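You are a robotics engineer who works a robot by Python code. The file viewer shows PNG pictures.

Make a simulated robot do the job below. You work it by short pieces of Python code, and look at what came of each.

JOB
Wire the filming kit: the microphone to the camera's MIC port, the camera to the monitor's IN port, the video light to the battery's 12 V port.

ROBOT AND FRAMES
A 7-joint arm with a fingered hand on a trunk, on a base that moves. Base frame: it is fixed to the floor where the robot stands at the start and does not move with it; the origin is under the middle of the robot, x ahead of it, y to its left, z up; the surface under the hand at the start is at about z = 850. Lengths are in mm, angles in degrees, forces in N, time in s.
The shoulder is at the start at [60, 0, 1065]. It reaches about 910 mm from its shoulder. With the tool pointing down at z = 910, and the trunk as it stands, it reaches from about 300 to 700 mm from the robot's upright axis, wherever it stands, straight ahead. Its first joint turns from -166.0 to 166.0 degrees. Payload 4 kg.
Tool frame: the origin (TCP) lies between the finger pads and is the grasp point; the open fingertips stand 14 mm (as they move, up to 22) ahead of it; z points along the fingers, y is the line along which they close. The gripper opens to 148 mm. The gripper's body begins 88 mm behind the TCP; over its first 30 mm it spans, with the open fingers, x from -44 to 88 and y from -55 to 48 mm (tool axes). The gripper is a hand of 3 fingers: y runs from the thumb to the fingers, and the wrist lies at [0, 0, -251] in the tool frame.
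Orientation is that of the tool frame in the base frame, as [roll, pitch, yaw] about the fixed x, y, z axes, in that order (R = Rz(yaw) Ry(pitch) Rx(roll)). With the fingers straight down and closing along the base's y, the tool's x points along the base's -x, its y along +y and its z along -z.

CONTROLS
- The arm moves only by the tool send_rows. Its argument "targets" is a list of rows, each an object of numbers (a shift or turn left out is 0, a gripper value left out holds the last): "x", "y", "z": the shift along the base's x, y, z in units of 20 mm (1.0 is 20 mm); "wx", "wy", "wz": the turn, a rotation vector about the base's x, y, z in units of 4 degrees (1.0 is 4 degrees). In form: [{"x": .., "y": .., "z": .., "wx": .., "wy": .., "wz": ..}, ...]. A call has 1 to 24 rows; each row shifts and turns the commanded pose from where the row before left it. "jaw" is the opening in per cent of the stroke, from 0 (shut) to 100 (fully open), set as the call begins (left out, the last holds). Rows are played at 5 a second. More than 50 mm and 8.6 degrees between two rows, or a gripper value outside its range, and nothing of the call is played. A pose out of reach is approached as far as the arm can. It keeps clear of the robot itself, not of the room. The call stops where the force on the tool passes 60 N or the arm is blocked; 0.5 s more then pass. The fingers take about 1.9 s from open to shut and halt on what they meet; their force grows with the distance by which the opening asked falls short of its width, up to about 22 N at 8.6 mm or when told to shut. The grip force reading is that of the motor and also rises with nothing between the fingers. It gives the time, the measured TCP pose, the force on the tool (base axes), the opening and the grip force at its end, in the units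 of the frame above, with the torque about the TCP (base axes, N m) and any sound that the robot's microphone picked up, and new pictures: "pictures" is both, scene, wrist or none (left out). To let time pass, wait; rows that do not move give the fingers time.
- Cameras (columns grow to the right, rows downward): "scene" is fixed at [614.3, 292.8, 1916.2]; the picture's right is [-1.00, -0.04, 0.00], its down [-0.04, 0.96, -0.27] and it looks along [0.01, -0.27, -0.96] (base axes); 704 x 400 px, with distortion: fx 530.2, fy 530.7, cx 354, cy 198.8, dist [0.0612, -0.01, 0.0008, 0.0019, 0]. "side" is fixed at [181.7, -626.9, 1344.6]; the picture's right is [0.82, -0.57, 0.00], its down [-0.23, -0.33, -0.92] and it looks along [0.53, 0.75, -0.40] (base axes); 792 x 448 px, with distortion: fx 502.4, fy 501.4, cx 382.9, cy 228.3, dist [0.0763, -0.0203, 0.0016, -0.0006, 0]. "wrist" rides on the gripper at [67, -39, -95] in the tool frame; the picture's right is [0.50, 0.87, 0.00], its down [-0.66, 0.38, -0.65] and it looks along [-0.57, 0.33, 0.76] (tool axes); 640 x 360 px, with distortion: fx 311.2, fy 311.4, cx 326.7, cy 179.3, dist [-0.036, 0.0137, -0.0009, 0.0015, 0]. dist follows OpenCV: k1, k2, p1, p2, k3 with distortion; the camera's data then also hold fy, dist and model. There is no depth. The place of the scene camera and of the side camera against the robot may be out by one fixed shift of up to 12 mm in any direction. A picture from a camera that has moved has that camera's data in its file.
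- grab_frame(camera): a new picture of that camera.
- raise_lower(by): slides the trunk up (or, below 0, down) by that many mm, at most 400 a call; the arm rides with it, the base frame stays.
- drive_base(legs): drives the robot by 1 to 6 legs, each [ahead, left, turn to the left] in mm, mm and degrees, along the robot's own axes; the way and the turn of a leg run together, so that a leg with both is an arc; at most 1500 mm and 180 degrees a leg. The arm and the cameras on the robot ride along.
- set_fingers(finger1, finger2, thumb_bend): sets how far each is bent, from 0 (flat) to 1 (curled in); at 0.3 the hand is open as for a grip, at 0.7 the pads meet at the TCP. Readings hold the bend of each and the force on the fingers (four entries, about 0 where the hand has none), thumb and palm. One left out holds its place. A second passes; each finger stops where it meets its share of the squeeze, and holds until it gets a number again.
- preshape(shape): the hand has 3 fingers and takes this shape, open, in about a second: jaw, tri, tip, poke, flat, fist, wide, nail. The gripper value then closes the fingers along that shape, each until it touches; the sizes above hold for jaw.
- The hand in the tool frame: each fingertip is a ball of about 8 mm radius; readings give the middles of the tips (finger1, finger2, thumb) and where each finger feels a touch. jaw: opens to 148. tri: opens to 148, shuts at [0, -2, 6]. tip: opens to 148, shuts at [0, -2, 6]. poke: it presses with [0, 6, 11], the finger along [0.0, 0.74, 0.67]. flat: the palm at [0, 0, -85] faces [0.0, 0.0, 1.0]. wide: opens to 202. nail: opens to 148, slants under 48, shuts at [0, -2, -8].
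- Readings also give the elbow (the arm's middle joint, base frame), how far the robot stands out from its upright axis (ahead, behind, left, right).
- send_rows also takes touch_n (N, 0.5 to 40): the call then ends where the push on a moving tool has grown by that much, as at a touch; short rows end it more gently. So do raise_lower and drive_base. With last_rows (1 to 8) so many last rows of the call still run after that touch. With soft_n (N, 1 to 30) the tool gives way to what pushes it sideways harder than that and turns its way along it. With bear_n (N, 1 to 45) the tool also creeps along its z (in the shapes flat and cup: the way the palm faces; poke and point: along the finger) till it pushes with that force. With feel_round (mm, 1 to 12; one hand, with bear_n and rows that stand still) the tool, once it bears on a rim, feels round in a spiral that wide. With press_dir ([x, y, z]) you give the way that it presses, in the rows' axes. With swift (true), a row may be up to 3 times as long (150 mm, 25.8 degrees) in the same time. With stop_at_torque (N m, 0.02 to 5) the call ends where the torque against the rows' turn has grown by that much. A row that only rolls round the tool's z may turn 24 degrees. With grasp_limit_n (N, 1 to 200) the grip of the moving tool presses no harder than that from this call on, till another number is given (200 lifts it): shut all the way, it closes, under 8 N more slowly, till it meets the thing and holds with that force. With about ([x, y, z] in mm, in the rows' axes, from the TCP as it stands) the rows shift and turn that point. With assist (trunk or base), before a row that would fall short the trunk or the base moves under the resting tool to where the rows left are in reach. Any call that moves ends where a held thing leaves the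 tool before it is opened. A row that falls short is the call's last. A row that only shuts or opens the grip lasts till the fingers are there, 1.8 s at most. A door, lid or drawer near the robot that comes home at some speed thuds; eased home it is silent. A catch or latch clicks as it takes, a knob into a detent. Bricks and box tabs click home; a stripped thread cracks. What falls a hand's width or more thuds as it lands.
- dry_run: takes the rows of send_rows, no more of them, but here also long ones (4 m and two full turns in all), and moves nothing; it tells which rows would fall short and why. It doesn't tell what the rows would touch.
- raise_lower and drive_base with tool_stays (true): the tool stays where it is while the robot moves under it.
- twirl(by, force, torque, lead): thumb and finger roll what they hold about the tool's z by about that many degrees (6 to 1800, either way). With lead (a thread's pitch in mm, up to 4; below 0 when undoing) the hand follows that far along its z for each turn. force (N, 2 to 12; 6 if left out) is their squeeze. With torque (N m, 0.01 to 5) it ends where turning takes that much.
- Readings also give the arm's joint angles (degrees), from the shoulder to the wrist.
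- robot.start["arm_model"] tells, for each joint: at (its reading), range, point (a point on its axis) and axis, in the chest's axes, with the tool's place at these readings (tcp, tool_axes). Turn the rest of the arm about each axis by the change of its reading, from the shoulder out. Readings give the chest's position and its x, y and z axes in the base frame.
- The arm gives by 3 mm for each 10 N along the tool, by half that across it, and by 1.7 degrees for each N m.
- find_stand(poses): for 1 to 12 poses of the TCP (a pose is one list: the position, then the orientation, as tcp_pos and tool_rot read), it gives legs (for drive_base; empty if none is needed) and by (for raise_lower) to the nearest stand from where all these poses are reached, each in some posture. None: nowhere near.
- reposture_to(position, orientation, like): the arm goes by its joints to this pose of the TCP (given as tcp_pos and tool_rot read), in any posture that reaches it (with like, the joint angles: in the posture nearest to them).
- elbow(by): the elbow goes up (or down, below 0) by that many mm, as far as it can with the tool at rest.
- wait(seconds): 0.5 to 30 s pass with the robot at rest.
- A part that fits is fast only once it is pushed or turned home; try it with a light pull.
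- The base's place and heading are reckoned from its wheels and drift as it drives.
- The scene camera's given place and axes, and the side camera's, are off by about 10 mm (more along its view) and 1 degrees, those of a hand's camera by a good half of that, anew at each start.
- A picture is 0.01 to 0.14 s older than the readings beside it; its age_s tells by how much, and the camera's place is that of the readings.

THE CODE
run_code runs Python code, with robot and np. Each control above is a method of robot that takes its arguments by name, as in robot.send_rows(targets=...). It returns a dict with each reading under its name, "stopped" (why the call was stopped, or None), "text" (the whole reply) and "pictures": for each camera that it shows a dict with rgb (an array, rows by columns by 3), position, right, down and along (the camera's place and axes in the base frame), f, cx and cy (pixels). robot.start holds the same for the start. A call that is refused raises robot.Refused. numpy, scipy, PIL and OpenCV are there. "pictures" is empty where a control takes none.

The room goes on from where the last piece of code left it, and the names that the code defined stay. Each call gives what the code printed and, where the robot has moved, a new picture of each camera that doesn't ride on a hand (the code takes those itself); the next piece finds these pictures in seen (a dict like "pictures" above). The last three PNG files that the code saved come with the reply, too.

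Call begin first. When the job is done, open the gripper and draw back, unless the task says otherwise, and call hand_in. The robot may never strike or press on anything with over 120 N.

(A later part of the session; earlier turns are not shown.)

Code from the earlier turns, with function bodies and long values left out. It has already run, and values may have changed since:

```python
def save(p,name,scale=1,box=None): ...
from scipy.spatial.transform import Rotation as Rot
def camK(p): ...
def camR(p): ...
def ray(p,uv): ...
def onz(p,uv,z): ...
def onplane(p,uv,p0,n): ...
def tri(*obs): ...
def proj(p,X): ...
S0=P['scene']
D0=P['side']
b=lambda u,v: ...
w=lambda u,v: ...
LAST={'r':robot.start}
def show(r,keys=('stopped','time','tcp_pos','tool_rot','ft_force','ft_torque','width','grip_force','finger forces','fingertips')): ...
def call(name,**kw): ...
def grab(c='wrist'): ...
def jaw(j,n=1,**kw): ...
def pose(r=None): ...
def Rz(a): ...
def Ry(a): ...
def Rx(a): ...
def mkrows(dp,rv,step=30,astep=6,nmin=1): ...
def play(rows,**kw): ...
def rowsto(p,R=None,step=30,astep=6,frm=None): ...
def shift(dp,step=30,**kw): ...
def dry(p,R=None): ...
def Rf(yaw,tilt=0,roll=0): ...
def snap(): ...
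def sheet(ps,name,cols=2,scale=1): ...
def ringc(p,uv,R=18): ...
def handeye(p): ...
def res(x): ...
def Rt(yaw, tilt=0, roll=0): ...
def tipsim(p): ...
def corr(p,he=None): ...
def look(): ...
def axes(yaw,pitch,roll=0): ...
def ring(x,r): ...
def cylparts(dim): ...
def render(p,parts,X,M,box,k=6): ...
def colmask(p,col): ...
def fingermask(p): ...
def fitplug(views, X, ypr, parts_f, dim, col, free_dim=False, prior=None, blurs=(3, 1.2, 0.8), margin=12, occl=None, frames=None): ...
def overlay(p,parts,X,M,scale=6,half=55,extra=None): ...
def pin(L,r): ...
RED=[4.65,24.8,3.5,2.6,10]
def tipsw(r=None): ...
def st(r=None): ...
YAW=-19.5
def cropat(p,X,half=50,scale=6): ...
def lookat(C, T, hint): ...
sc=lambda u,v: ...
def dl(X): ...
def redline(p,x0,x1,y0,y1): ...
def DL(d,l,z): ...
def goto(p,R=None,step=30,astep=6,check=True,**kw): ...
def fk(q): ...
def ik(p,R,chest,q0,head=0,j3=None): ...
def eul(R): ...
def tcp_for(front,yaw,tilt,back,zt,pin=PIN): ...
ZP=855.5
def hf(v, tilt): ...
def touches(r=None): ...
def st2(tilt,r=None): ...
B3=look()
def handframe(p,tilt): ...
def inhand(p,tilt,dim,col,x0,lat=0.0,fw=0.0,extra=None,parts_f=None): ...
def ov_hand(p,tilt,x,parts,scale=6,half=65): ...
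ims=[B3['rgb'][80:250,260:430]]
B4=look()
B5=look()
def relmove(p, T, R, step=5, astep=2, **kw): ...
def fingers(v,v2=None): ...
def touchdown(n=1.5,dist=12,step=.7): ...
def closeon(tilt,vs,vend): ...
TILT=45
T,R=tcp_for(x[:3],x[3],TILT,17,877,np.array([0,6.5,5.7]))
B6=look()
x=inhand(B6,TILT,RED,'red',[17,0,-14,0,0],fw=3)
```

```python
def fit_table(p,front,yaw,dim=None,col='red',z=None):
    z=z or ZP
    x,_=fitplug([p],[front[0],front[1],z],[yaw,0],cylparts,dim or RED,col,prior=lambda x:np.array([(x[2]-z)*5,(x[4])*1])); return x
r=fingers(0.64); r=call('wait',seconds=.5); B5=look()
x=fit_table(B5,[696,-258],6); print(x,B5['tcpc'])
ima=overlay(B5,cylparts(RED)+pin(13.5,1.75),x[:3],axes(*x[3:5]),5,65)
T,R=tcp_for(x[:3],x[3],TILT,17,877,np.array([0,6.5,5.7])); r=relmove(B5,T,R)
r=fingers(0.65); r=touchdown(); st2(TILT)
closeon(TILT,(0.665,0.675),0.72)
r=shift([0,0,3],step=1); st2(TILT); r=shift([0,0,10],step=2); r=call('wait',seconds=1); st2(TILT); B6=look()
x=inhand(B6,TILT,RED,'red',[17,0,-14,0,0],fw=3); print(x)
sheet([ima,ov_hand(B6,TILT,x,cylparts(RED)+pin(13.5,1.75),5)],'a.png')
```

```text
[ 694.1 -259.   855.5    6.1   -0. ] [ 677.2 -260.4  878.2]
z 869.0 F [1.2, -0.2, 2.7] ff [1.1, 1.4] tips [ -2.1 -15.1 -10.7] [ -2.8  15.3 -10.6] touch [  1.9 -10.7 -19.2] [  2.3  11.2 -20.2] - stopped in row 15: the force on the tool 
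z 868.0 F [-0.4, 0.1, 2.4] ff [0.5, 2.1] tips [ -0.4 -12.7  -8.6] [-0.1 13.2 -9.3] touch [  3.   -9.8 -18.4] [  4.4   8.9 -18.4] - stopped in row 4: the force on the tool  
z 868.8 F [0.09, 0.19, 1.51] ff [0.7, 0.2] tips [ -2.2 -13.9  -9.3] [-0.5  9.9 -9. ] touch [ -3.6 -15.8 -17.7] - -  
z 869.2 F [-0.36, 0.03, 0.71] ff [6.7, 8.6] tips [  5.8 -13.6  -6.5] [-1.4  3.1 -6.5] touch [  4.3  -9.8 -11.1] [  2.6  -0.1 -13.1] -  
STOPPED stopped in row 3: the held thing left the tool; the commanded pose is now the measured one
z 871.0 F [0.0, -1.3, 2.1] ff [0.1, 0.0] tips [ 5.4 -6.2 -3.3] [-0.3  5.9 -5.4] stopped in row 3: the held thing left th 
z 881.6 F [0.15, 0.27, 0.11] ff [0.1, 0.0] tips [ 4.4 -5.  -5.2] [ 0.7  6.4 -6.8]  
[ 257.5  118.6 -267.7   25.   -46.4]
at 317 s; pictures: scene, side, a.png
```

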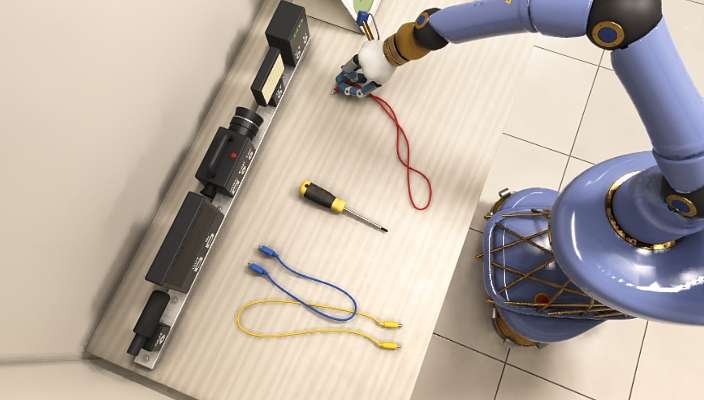

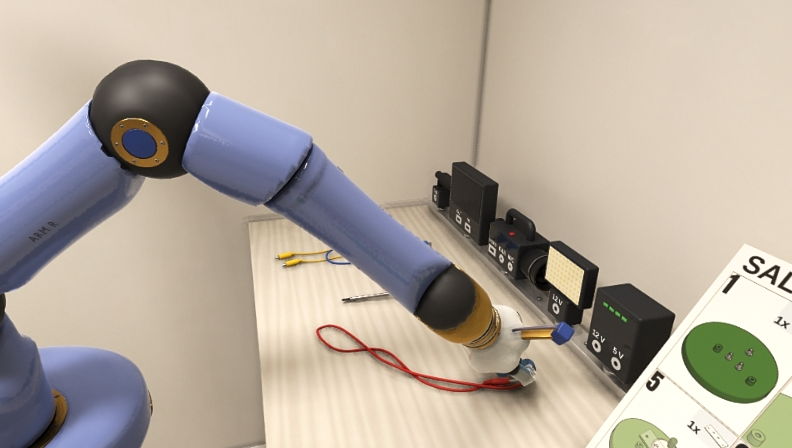

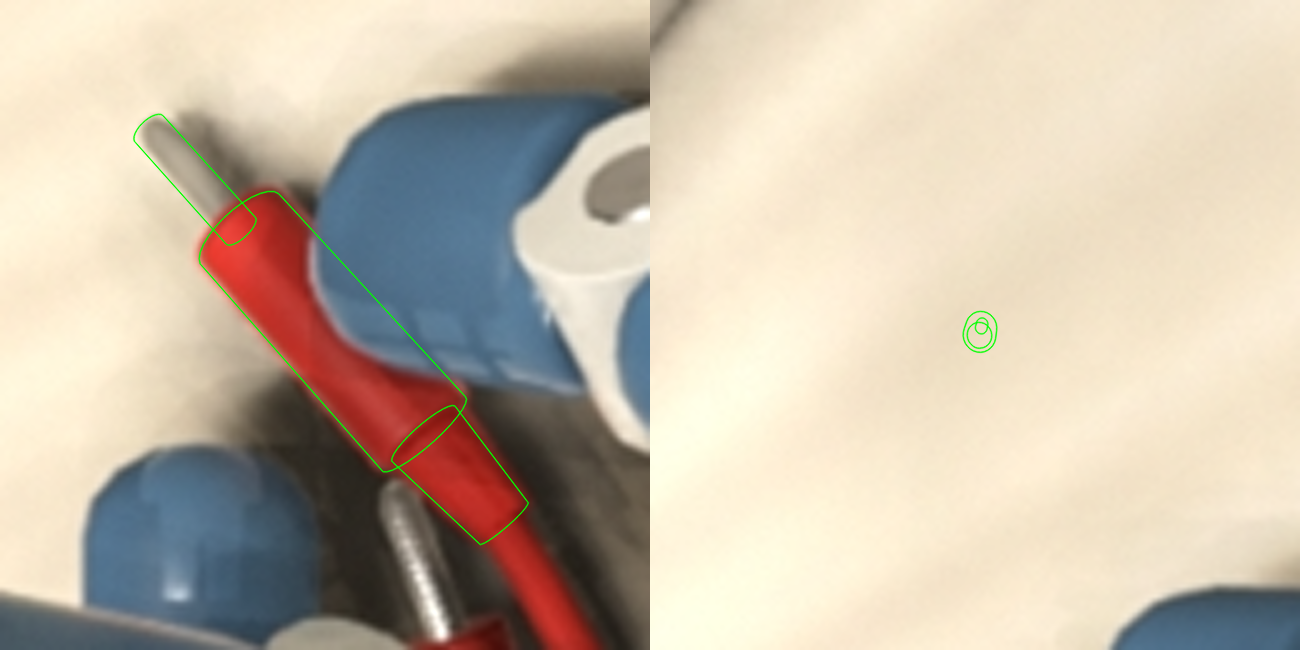

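```python
r=fingers(0.62); r=shift([-12,-2,15],step=5); r=call('wait',seconds=.5); B7=look()
def tool_on_plane(p,uv,n,c):
    o,d=ray(p,uv); o=p['Rc'].T@(o-p['tcpc']); d=p['Rc'].T@d; n=np.array(n,float); return o+d*(c-o@n)/(d@n)
for uv in [(252,208),(213,210),(250,183),(363,232)]:
    k=tool_on_plane(B7,uv,[1,0,0],9); print(uv,k,[hf(k,t)[[0,2]] for t in (25,30,35)])
save(B7,'a.png',2)
```

```text
(252, 208) [  9.  -26.2 -37.9] [array([ 7.7, 45.4]), array([ 3.7, 45.9]), array([-0.3, 46. ])]
(213, 210) [  9.  -34.4 -42.4] [array([13.2, 53. ]), array([ 8.5, 53.9]), array([ 3.8, 54.5])]
(250, 183) [  9.  -28.2 -30.2] [array([12.8, 39.3]), array([ 9.4, 40.3]), array([ 5.8, 40.9])]
(363, 232) [  9.    6.3 -31.8] [array([-19.1,  26.2]), array([-21.3,  24.4]), array([-23.4,  22.4])]
at 320 s; pictures: scene, side, a.png
```

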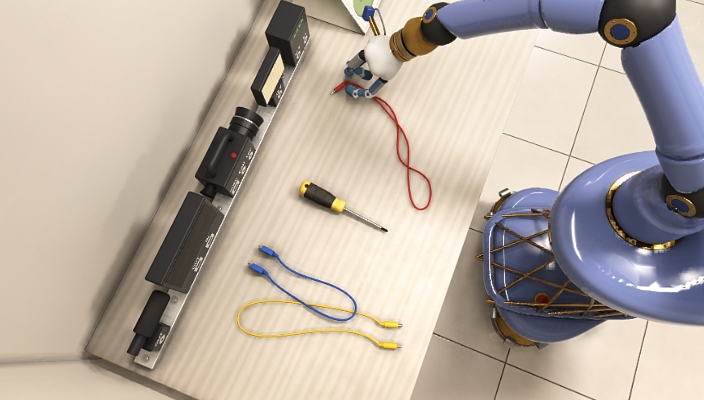

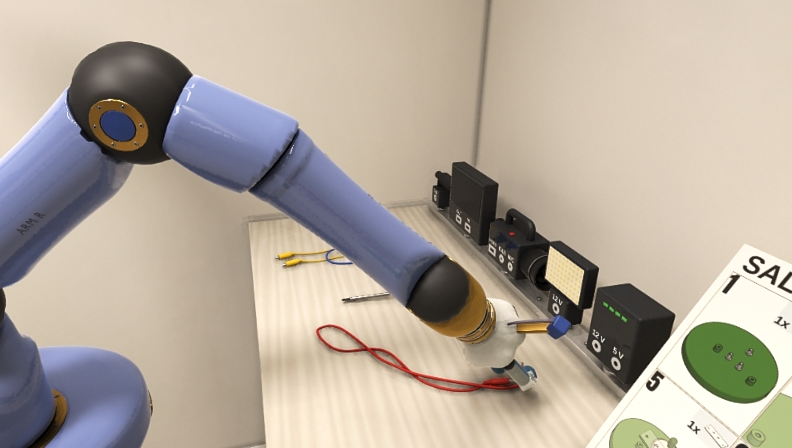

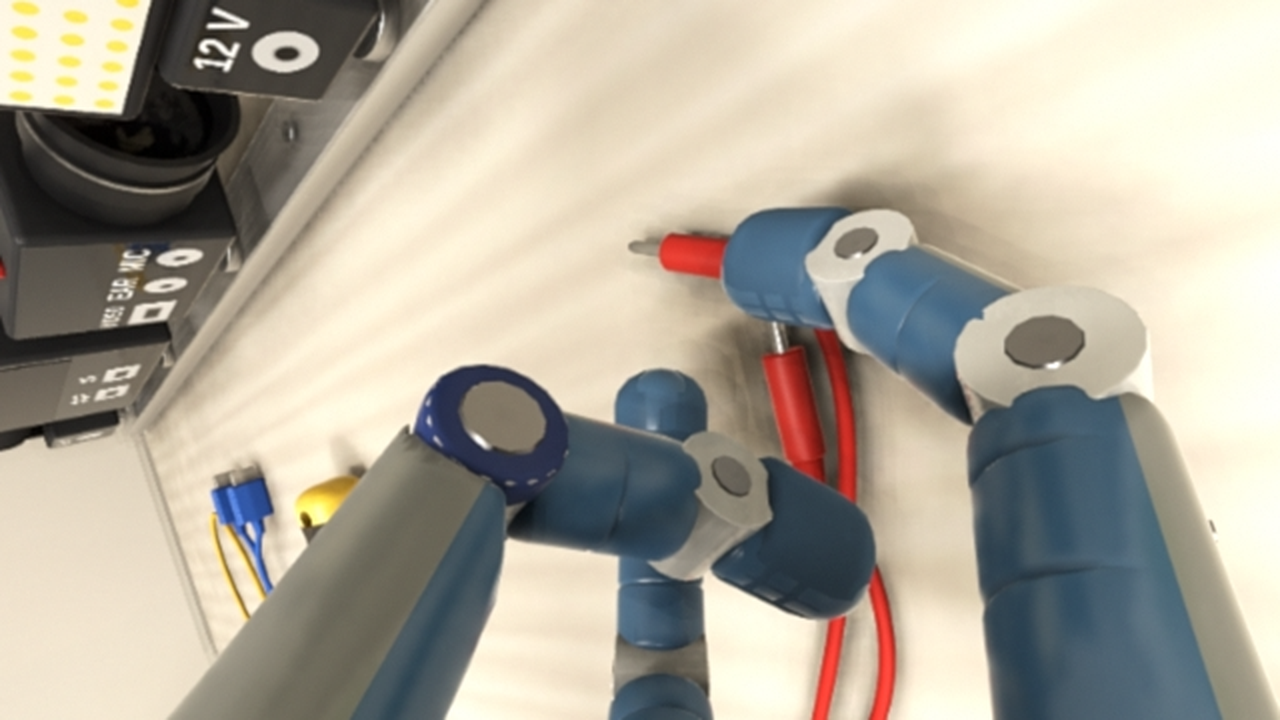

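```python
print('chest front',tri((S0,(553,232)),(D0,(148,400))))
r=shift([-20,0,60],step=10)
r=goto([540,-180,1000],Rt(-30,10),step=25)
r=call('drive_base',legs=[[72,-28,0]]); show(r,('stopped','tcp_pos','robot x, y, heading','joint angles'))
r=call('preshape',shape='nail'); r=jaw(60)
r=goto([620,-210,980],Rt(-120,0),step=25)
r=goto([650,-240,940],Rt(-215,0),step=25); r=call('wait',seconds=.5); print(r['joint angles'])
C1=look(); save(C1,'a.png',2)
```

```text
chest front (array([225.3,  43.4, 829.4]), array([13., 13.]))
stopped: None; tcp_pos: [613.3, -208.3, 1000.3]; robot x, y, heading: [78.0, -26.2, 0.1]; joint angles: [-16.7, 29.6, -50.7, 93.5, -154.0, -58.5, -10.1]
[-13.5, 65.6, -79.4, 72.8, -116.5, -87.8, 158.8]
at 336 s; pictures: scene, side, a.png
```

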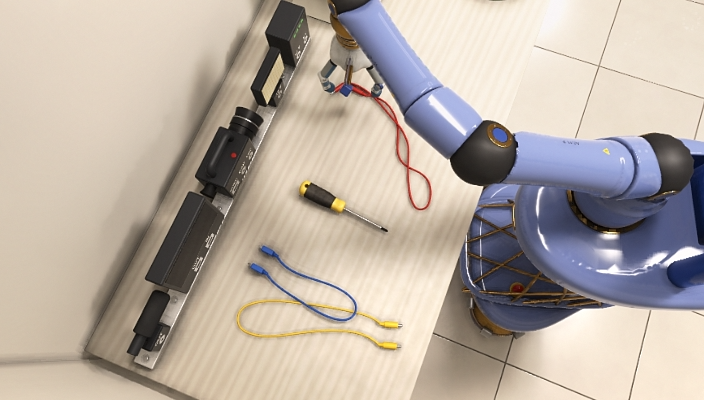

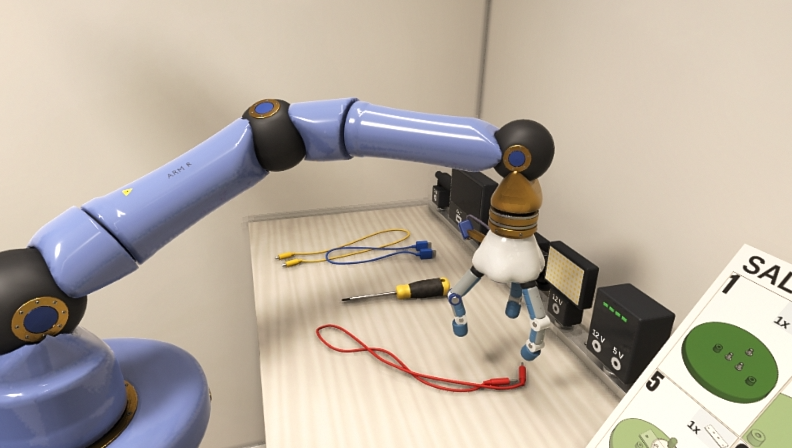

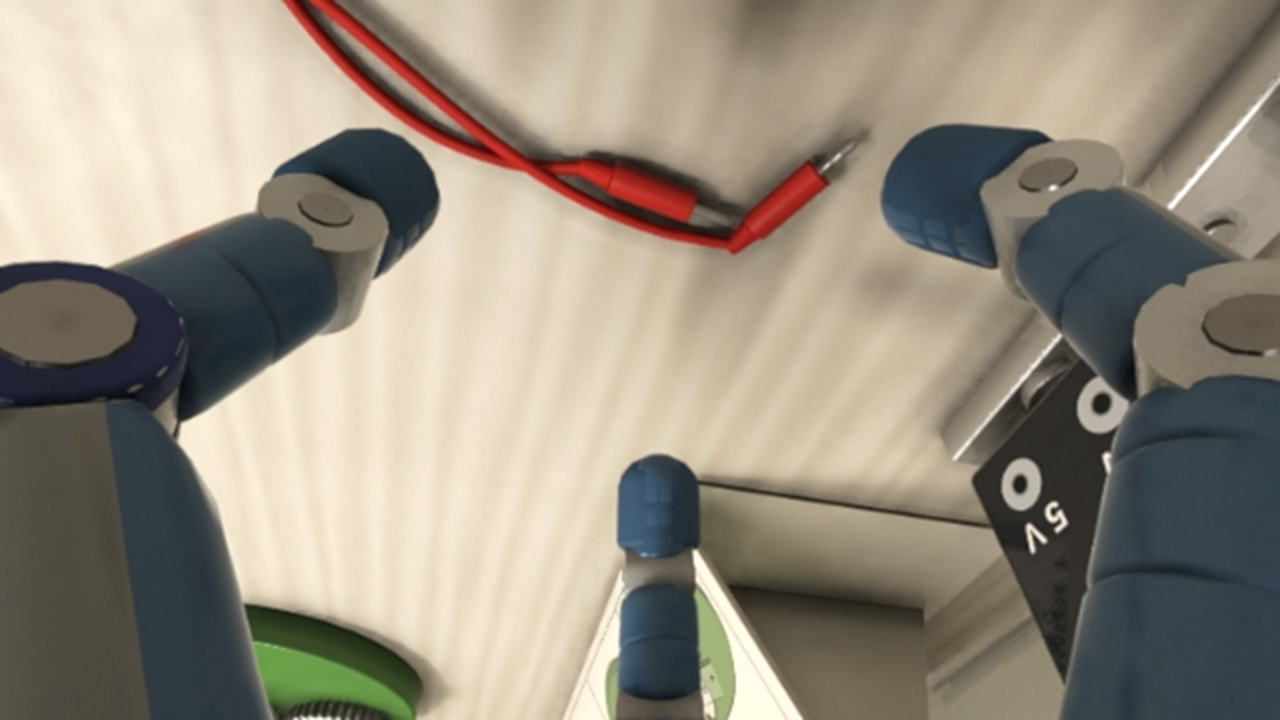

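```python
f=onz(C1,w(818,174),ZP); e=onz(C1,w(733,247),ZP); xa=fit_table(C1,f,np.degrees(np.arctan2(*(f-e)[1::-1]))); print(xa)
f=onz(C1,w(692,207),ZP); e=onz(C1,w(582,167),ZP); xb=fit_table(C1,f,np.degrees(np.arctan2(*(f-e)[1::-1]))); print(xb)
r=goto([560,-120,1220],step=25); print(r['joint angles'])
p,R=pose(); ch=np.array(r['chest position'])
qq,e,el=ik(p,R,ch,np.array([30,10,20,80,0,90,0.]),0,20); print(qq,e,el)
r=call('reposture_to',position=p.tolist(),orientation=eul(R),like=qq.tolist()); show(r,('stopped','tcp_pos','tool_rot','joint angles','elbow'))
```

```text
[ 693.8 -250.   855.5   41.1    0.3]
[ 655.1 -257.6  855.5  -27.9   -0.1]
[-30.9, 41.0, -96.8, 61.2, -134.0, -115.5, 171.3]
[ 26.   16.9  20.   61.1  -6.  102.9  27. ] 0.00023552456490164107 [ 257.1  -73.3 1364.5]
Traceback (most recent call last):
  File "code50", line 7, in <module>
    r=call('reposture_to',position=p.tolist(),orientation=eul(R),like=qq.tolist()); show(r,('stopped','tcp_pos','tool_rot','joint angles','elbow'))
  File "code3", line 6, in call
    r=getattr(robot,name)(**kw)
Refused: it found no way there; nothing moved
at 339 s; pictures: scene, side
```

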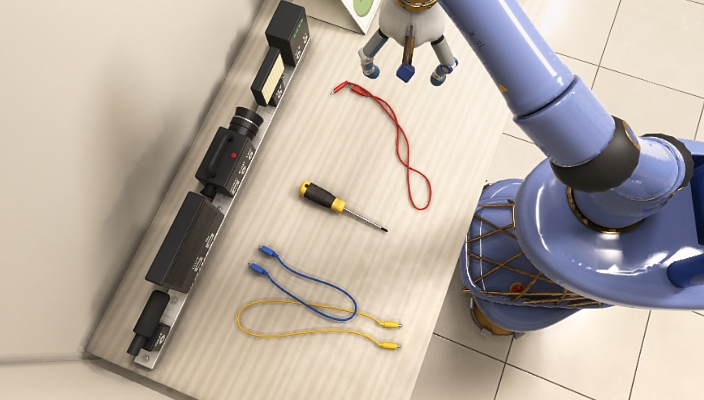

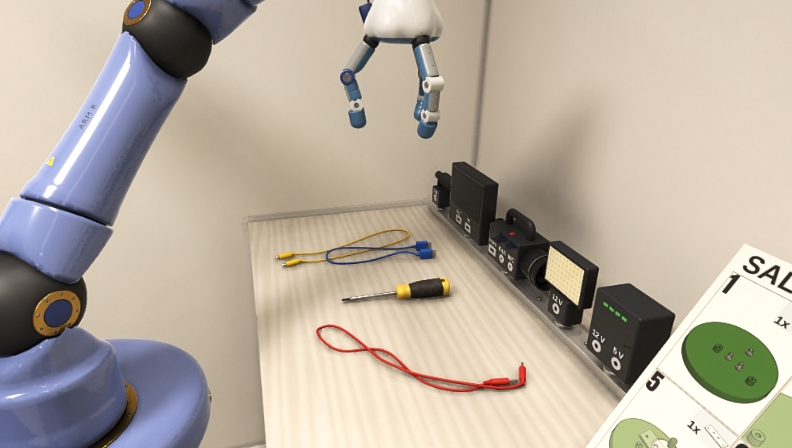

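```python
def fkw(q):
    r=LAST['r']; H=np.array(r['chest axes']).T; p,R,pts=fk(np.array(q,float)); return H@p+r['chest position'],H@R,pts@H.T+r['chest position']
def goq(q):
    p,R,_=fkw(q); r=call('reposture_to',position=p.tolist(),orientation=eul(R),like=[float(v) for v in q]); print(r['stopped'],r['joint angles'],r['tcp_pos']); return r
QS=[[-15,10,-50,85,-130,-75,120],[5,-10,-10,110,-90,-25,80],[15,-10,10,110,-40,25,50],[20,5,15,90,-10,75,25]]
qp=np.array(LAST['r']['joint angles'])
for q in QS:
    for s in (.33,.66,1): p,R,pts=fkw(qp+(np.array(q)-qp)*s); print(dl(p),dl(pts[5]))
    qp=np.array(q)
```

```text
[ 602.9   58.  1203.6] [ 569.1   -0.4 1445.1]
[ 625.7   71.1 1203.9] [ 557.4  -35.7 1420.2]
[ 633.8  104.4 1227.1] [ 533.   -37.3 1407.6]
[ 658.3  140.2 1272.9] [ 511.1  -26.2 1389.2]
[ 664.1  156.9 1315. ] [ 479.7   -0.8 1378.1]
[ 652.7  160.3 1332.1] [ 438.7   35.  1368.9]
[ 674.4  127.6 1337.3] [ 435.7   58.  1369.8]
[ 674.3   98.3 1308.1] [ 431.9   80.9 1369.8]
[ 647.5   87.2 1251. ] [ 426.9  104.3 1368.9]
[ 637.2   66.5 1210.9] [ 456.2  108.6 1379.2]
[ 609.1   67.  1173.7] [ 485.5  110.7 1387.4]
[ 567.5   85.8 1149.6] [ 515.3  110.  1393.6]
at 339 s; pictures: none, as the robot has not moved
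```

```python
for q in QS: r=goq(q)
```

```text
None [-15.9, 10.2, -51.2, 85.2, -129.7, -75.1, 119.5] [632.1, -112.1, 1227.2]
None [3.8, -10.0, -11.1, 110.0, -90.0, -25.0, 79.9] [669.2, -64.8, 1332.6]
None [12.1, -10.0, 7.6, 110.3, -41.7, 25.3, 51.3] [638.9, -132.3, 1252.1]
None [10.1, 4.6, 4.2, 90.3, -9.0, 74.6, 24.0] [563.4, -107.3, 1151.1]
at 345 s; pictures: scene, side
```

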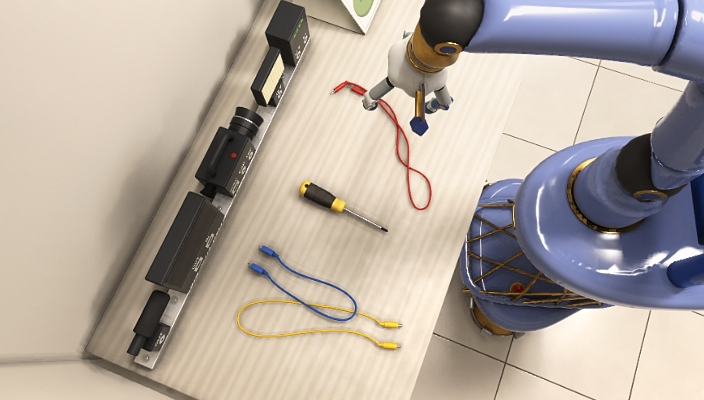

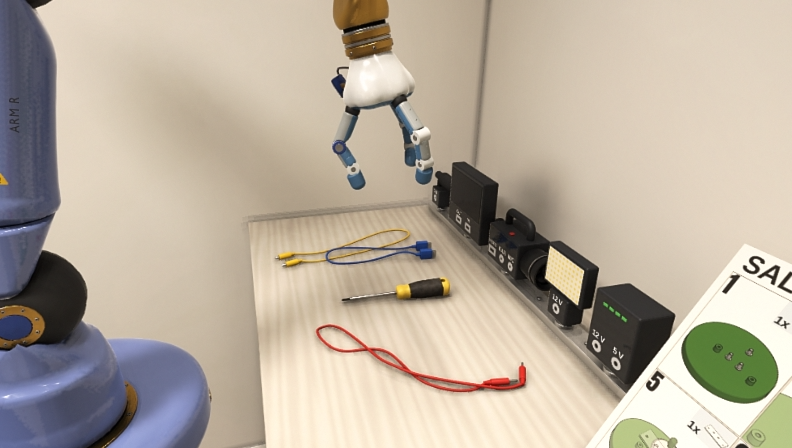

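```python
def nail_T(x,back,side,z,yoff=-4.5):
    # side +1: thumb on the plug's left
    R=Rt(x[3]+90*side,0); G=np.array(x[:3])-back*axes(x[3],0)[:,0]; T=G-R@[0,yoff,0]; T[2]=z; return T,R
r=jaw(22); 
T,R=nail_T(xa,12.4,1,930); r=goto(T,R,step=25); T[2]=875; r=goto(T,R,step=12); r=call('wait',seconds=.5); st(); print(r['fingertips'],r['joint angles'])
C2=look(); x=fit_table(C2,xa,xa[3]); print(x,C2['tcpc'],T)
save(overlay(C2,cylparts(RED)+pin(13.5,1.75),x[:3],axes(*x[3:5]),4,120),'a.png')
```

```text
t 351.6 tcp [688.2, -262.5, 875.6] F [-0.27, -0.04, -0.06] T [-0.01, 0.02, -0.05] ff [0.1, 0.0, 0.0, 0.1, 0.0, 0.0] tips [[21.0, 12.3, -8.1], [-21.5, 11.9, -8.5]] bend [0.66, 0.66, 0.55] 
[[21.0, 12.3, -8.1], [-21.5, 11.9, -8.5], [-0.3, -24.0, -8.4]] [22.5, 53.3, -1.8, 61.1, 1.8, 65.5, 25.0]
[ 693.9 -250.3  855.4   41.4    2.8] [ 687.3 -263.2  873.3] [ 687.5 -261.6  875. ]
at 352 s; pictures: scene, side, a.png
```

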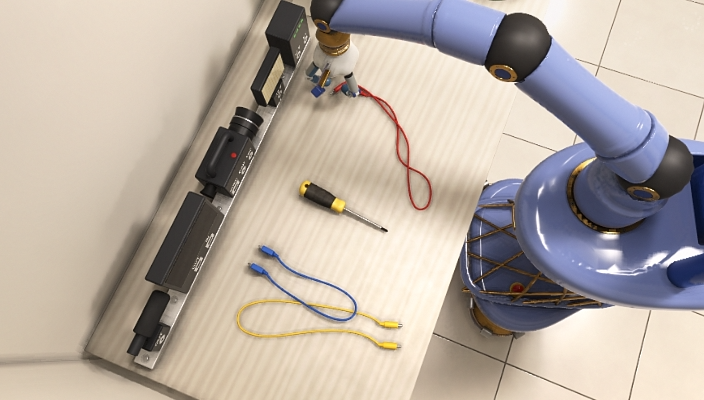

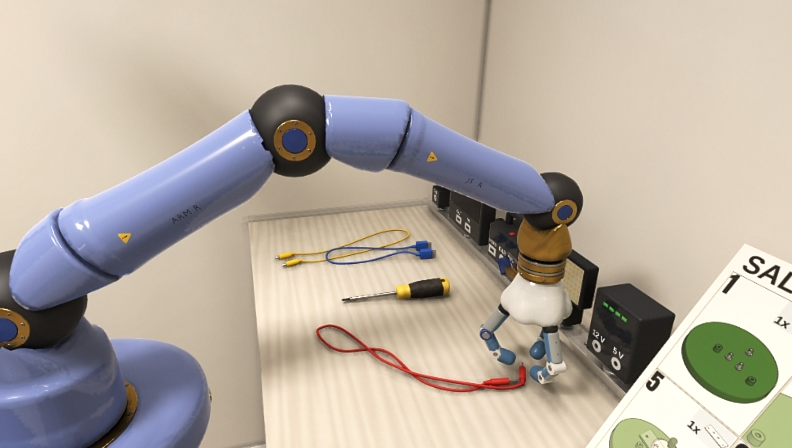

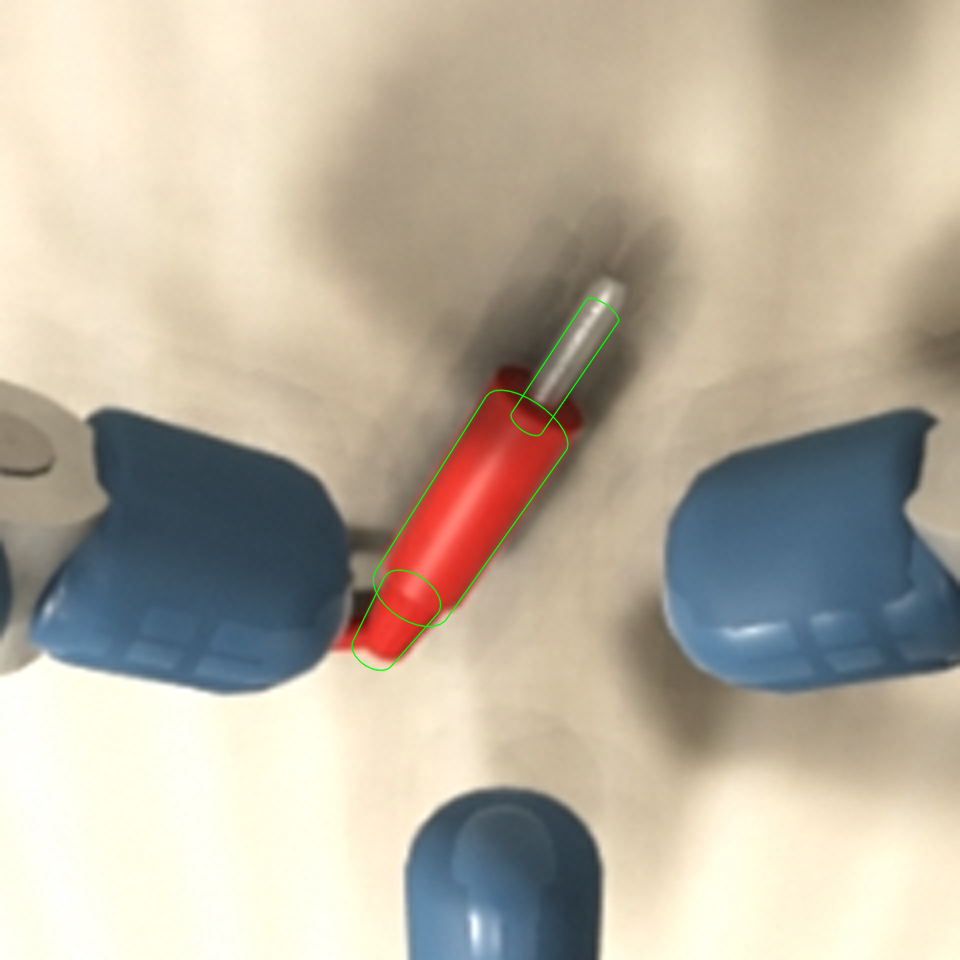

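```python
def colmask(p,col):
    c=p['rgb'].astype(np.float32); R,G,B=c[...,0],c[...,1],c[...,2]
    if col=='red':
        v=(R-np.maximum(G,B)); return np.maximum(np.clip((v-35)/100,0,1),np.clip((v/(R+10)-0.25)/0.3,0,1))
    if col=='yellow':
        v=(np.minimum(R,G)-B); return np.maximum(np.clip((v-45)/70,0,1),np.clip((v/(G+10)-0.35)/0.25,0,1))
x=fit_table(C2,xa,xa[3]); print(x)
ima=overlay(C2,cylparts(RED)+pin(13.5,1.75),x[:3],axes(*x[3:5]),3,110)
T,R=nail_T(x,13,1,857); r=relmove(C2,T,R)
r=touchdown(3,14,.8); st()
r=call('send_rows',targets=[{}]*10,jaw=0,grasp_limit_n=5,bear_n=3); st(); print(r['fingertips'],r['width'],r['grip_force'])
r=shift([0,0,16],step=8); r=call('wait',seconds=1); st(); print(r['fingertips'],r['width'],r['grip_force'])
C3=look(); sheet([ima,cropat(C3,C3['tcpc'],110,3)],'a.png')
```

```text
[ 695.4 -248.9  855.5   40.5    0. ]
t 356.2 tcp [688.9, -260.2, 848.8] F [-0.9, 0.7, 1.1] T [-0.02, -0.03, -0.02] ff [0.3, 0.3, 0.0, 0.0, 0.3, 0.0] tips [[21.0, 12.3, -8.1], [-21.5, 11.9, -8.5]] bend [0.66, 0.66, 0.55] stopped in row 14: the force on the tool changed by as much as was asked; the commanded pose now lies on the row's line, as far along as the tool got
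   > touch: [-, [-19.1, 7.7, -0.4], [0.2, -24.8, 0.6]]
t 359.0 tcp [690.4, -261.3, 848.2] F [-0.24, -0.2, 3.15] T [-0.03, -0.01, -0.03] ff [1.9, 2.8, 0.1, 0.0, 5.7, 0.1] tips [[9.7, 5.6, -9.7], [-7.4, 4.5, -10.2]] bend [0.74, 0.75, 0.59] 
   > touch: [[9.6, 0.1, -8.6], [-6.4, -1.0, -6.8], [-0.1, -10.6, -6.2]]
[[9.7, 5.6, -9.7], [-7.4, 4.5, -10.2], [-0.3, -16.1, -8.8]] 11.8 4.9
t 360.8 tcp [689.5, -260.3, 862.5] F [-0.22, -0.15, -0.08] T [-0.02, -0.04, 0.01] ff [1.6, 2.6, 0.0, 0.1, 3.9, 0.1] tips [[9.7, 5.6, -9.7], [-7.6, 5.0, -9.2]] bend [0.74, 0.75, 0.59] 
   > touch: [[9.2, -1.2, -5.5], [-6.1, -0.6, -5.5], [0.2, -10.7, -7.1]]
[[9.7, 5.6, -9.7], [-7.6, 5.0, -9.2], [-0.3, -15.6, -7.5]] 11.1 5.1
crop origin 218 62 scale 3
at 361 s; pictures: scene, side, a.png
```

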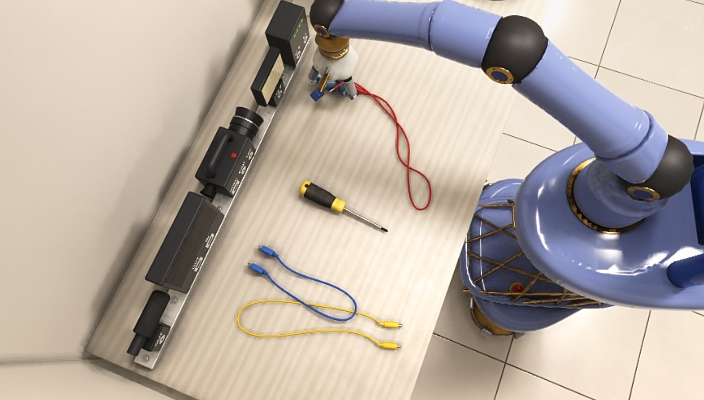

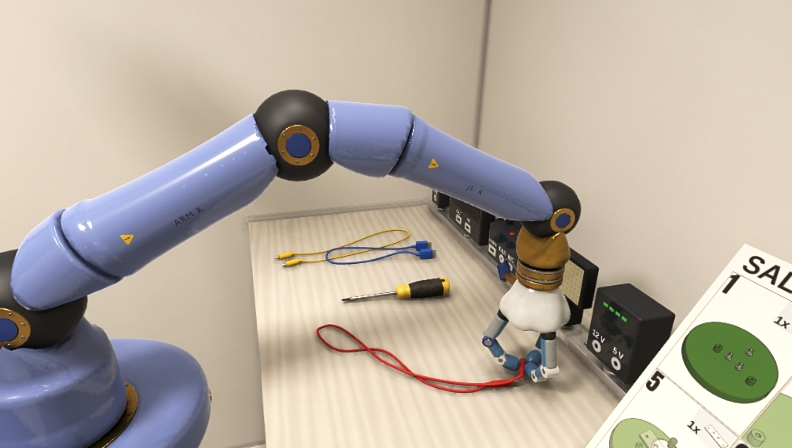

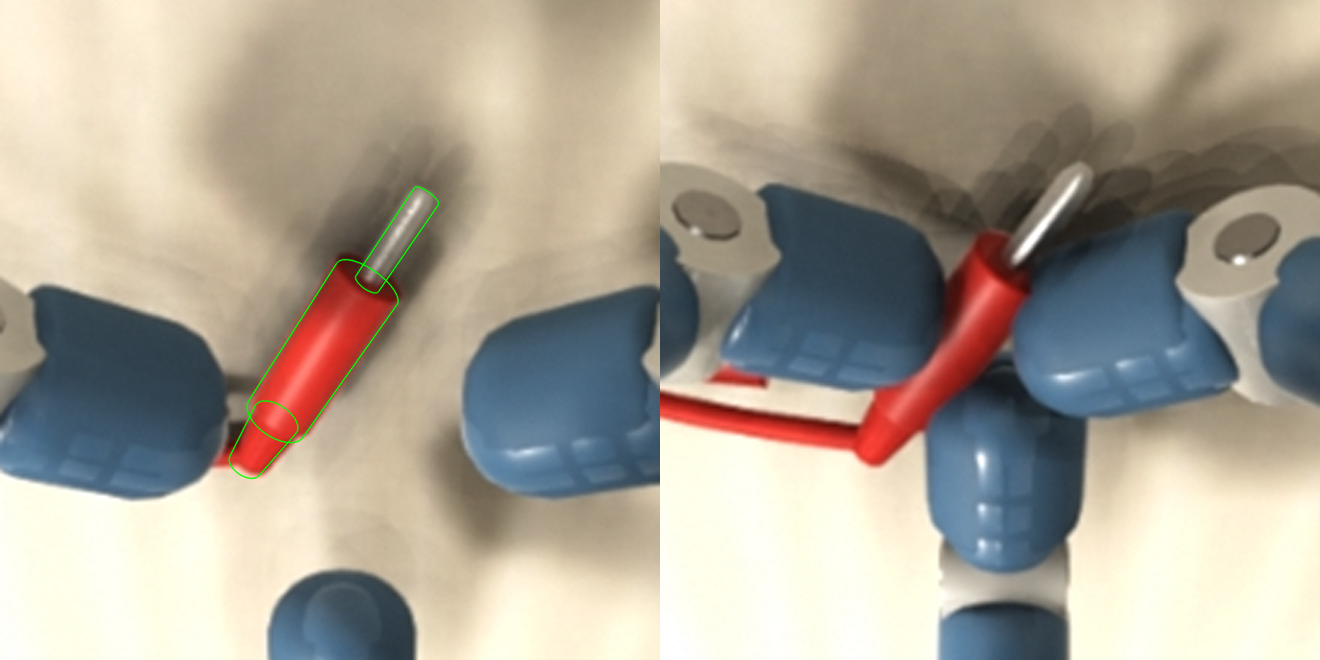

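```python
r=shift([0,0,25],step=8)
T=DL(715,115,890); r=goto(T,Rt(YAW-5+90,0),step=8,astep=3); st(); print(r['joint angles'])
r=goto(DL(722,115,858),step=6); r=touchdown(1.5,14,.8); st()
r=jaw(22,n=2); r=shift([0,0,40],step=8); st()
C4=look(); save(C4,'a.png',2)
```

```text
t 366.7 tcp [712.4, -130.2, 890.8] F [-0.4, 0.3, -0.3] T [0.0, 0.0, 0.02] ff [1.6, 2.8, 0.0, 0.0, 4.0, 0.0] tips [[9.7, 5.6, -9.7], [-7.6, 5.0, -9.2]] bend [0.74, 0.75, 0.59] 
   > touch: [[7.8, -1.2, -6.2], [-6.0, -0.5, -6.1], [-0.1, -10.6, -6.9]]
[2.1, 50.3, -15.7, 65.5, 13.3, 66.0, 96.9]
t 371.4 tcp [719.4, -133.4, 850.2] F [0.4, -0.4, 1.5] T [0.01, -0.01, 0.0] ff [1.8, 3.0, 0.0, 0.0, 4.3, 0.1] tips [[9.7, 5.6, -9.7], [-6.1, 5.4, -9.7]] bend [0.74, 0.75, 0.59] stopped in row 13: the force on the tool changed by as much as was asked; the commanded pose now lies on the row's line, as far along as the tool got
   > touch: [[7.7, 0.2, -6.4], [-4.6, -1.1, -5.2], [0.2, -10.0, -7.3]]
t 374.0 tcp [719.0, -133.3, 887.4] F [-0.2, -0.5, 0.9] T [0.03, -0.02, -0.01] ff [0.0, 0.2, 0.1, 0.0, 0.1, 0.1] tips [[21.1, 11.9, -8.4], [-21.5, 11.9, -8.6]] bend [0.66, 0.66, 0.54]
at 374 s; pictures: scene, side, a.png
```

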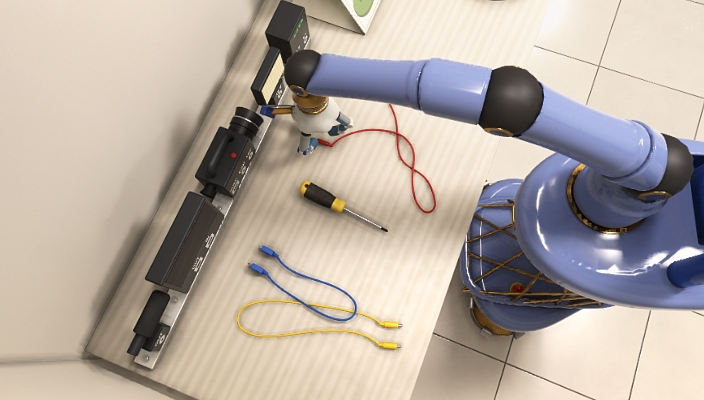

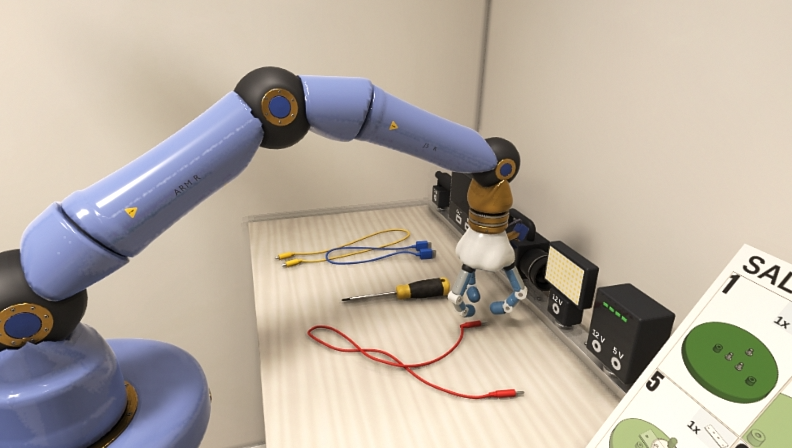

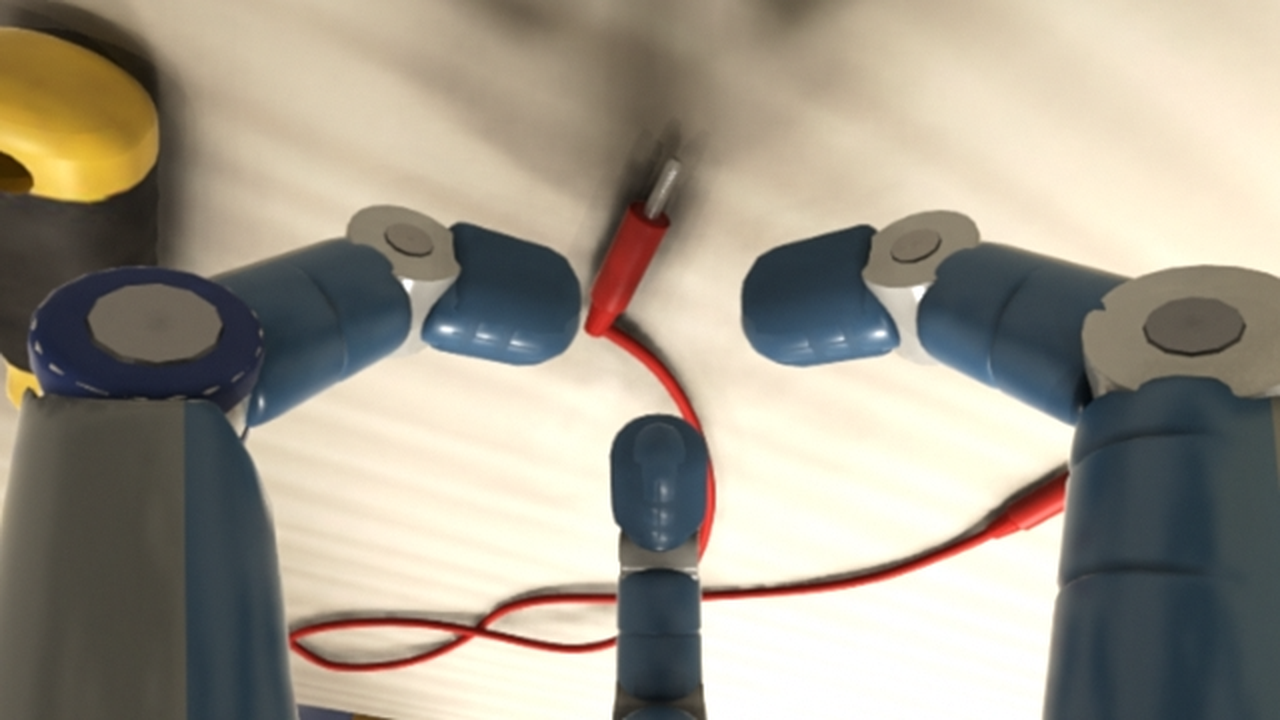

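```python
def spin(deg,dp=(0,0,0),astep=7):
    rows=mkrows(dp,[0,0,deg],30,astep)
    t=robot.dry_run(targets=mkrows(dp,[0,0,deg],100,20)[:24])['text']
    if not t.startswith('every'): print('DRY',t); raise RuntimeError
    return play(rows)
def pinchshape(v=0.63):
    call('preshape',shape='tip'); call('send_rows',targets=[{}],grasp_limit_n=200)
    call('set_fingers',finger1=0.55,finger2=0.55,thumb_bend=1.0); call('wait',seconds=2.5); return fingers(v)
f=onz(C4,w(651,212),ZP); e=onz(C4,w(597,330),ZP); xa=fit_table(C4,f,np.degrees(np.arctan2(*(f-e)[1::-1]))); print(xa,dl(xa[:3]))
r=goto(DL(620,100,1020),step=25)
r=spin(225); print(r['joint angles'])
r=pinchshape(0.62); st()
TILT=30
T,R=tcp_for(xa[:3],xa[3],TILT,40,930); r=goto(T,R,step=20); print(r['joint angles'])
T,R=tcp_for(xa[:3],xa[3],TILT,20,882); r=goto(T,R,step=10); r=call('wait',seconds=.5); B1=look()
x=fit_table(B1,xa,xa[3]); print(x,B1['tcpc'])
save(overlay(B1,cylparts(RED)+pin(13.5,1.75),x[:3],axes(*x[3:5]),5,90),'a.png')
```

```text
[ 725.4 -131.3  855.5  -17.2    0. ] [727.6 118.4 855.5]
[26.0, 25.7, 21.7, 84.9, -9.6, 71.1, -113.8]
t 389.2 tcp [617.0, -113.4, 1021.9] F [0.02, -0.27, -0.28] T [0.02, -0.01, 0.0] ff [0.0, 0.0, 0.0, 0.0, 0.1, 0.0] tips [[19.8, 11.2, 5.7], [-20.9, 12.4, 6.5]] bend [0.62, 0.62, 1.0] 
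[23.8, 26.9, 20.1, 107.7, -39.9, 21.0, -136.6]
[ 724.6 -132.9  855.7  -17.1   -1. ] [ 707.5 -129.9  882.4]
at 394 s; pictures: scene, side, a.png
```

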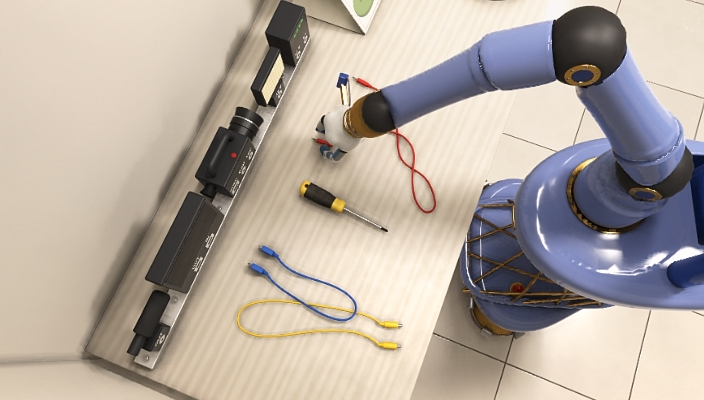

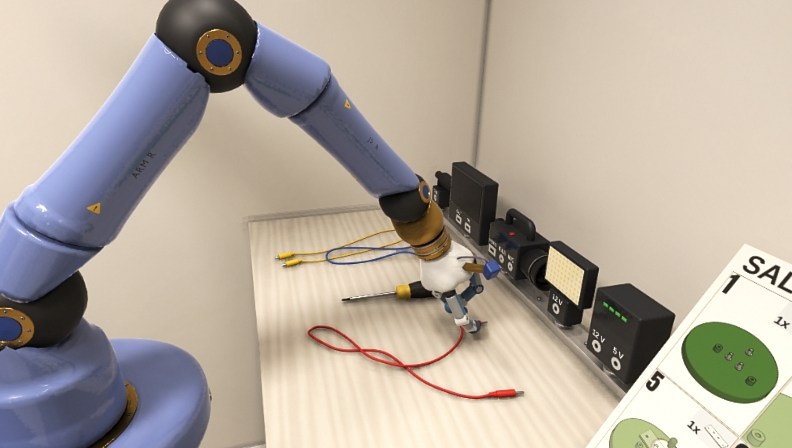

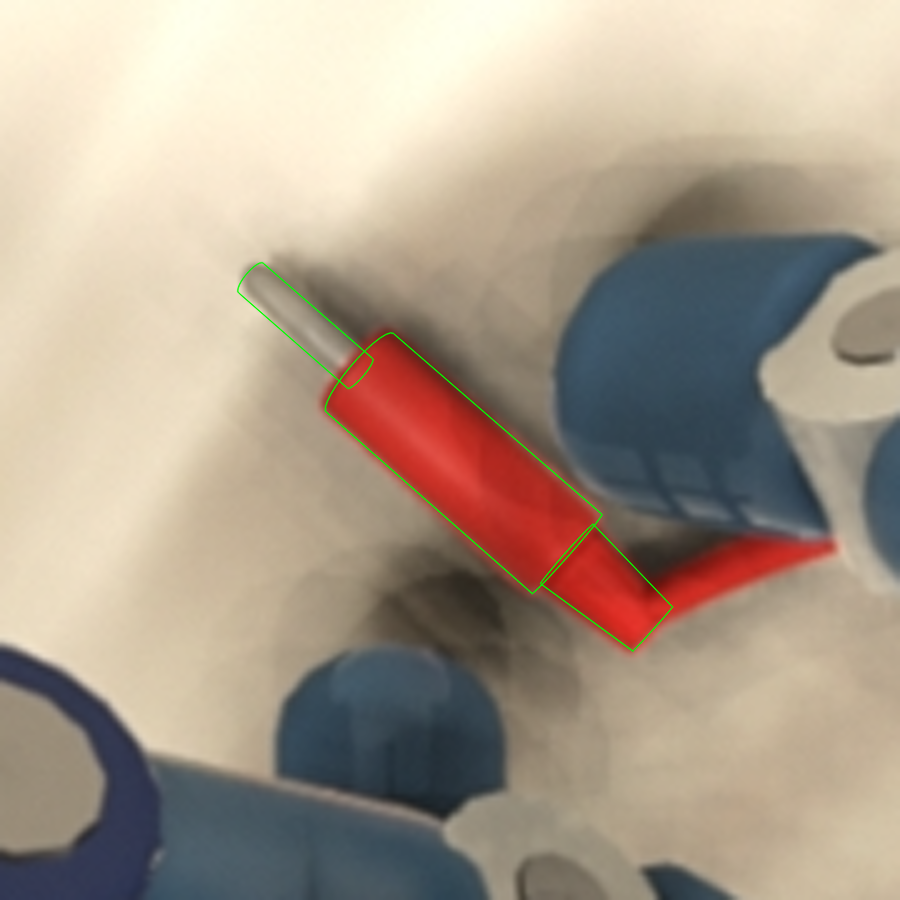

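```python
T,R=tcp_for(x[:3],x[3],TILT,19,874,np.array([0,6.3,5.7])); r=relmove(B1,T,R)
r=fingers(0.66); st2(TILT); r=touchdown(1.0,9.6,.4); st2(TILT)
r=shift([0,0,0.2]); r=call('wait',seconds=.5); st2(TILT); B2=look()
r=fingers(0.715); st2(TILT)
r=shift([0,0,3],step=1); st2(TILT); r=shift([0,0,10],step=2); r=call('wait',seconds=1); st2(TILT); B3=look()
xh=inhand(B3,TILT,RED,'red',[17,0,-14,0,0],fw=1); print(xh)
sheet([cropat(B2,B2['tcpc'],65,5),ov_hand(B3,TILT,xh,cylparts(RED)+pin(13.5,1.75),5)],'a.png')
```

```text
z 874.7 F [-0.27, -0.12, -0.12] ff [0.0, 0.0] tips [ -3.4 -13.2  -9. ] [-3.8 12.7 -9.7]  
z 869.1 F [0.5, 0.9, -0.1] ff [0.0, 0.1] tips [ -4.6 -13.8  -8.9] [-3.8 12.7 -9.7] stopped in row 15: the force on the tool 
z 868.5 F [0.13, 0.01, 0.13] ff [0.1, 0.0] tips [ -4.5 -12.5  -8.7] [-3.2 13.5 -8.5]  
z 868.5 F [0.27, 0.27, -0.1] ff [9.1, 9.3] tips [ 1.5 -8.3 -7. ] [ 1.7  8.6 -6.1] touch [  2.1  -3.6 -13.4] [  2.2   4.7 -14.4] -  
z 872.6 F [-0.3, 0.2, -0.3] ff [10.0, 9.8] tips [ 0.2 -7.8 -7.8] [-0.   6.8 -8.8] touch [  0.8  -3.8 -14.6] [  1.5   3.6 -16.4] -  
z 881.3 F [-0.04, -0.05, -0.01] ff [10.0, 9.9] tips [ 0.2 -7.8 -7.8] [-0.   6.8 -8.8] touch [  0.2  -3.7 -13.7] [  1.3   4.2 -16.1] -  
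[ 17.9  -3.5 -10.3  -8.7  16.1]
crop origin 263 107 scale 5
at 405 s; pictures: scene, side, a.png
```

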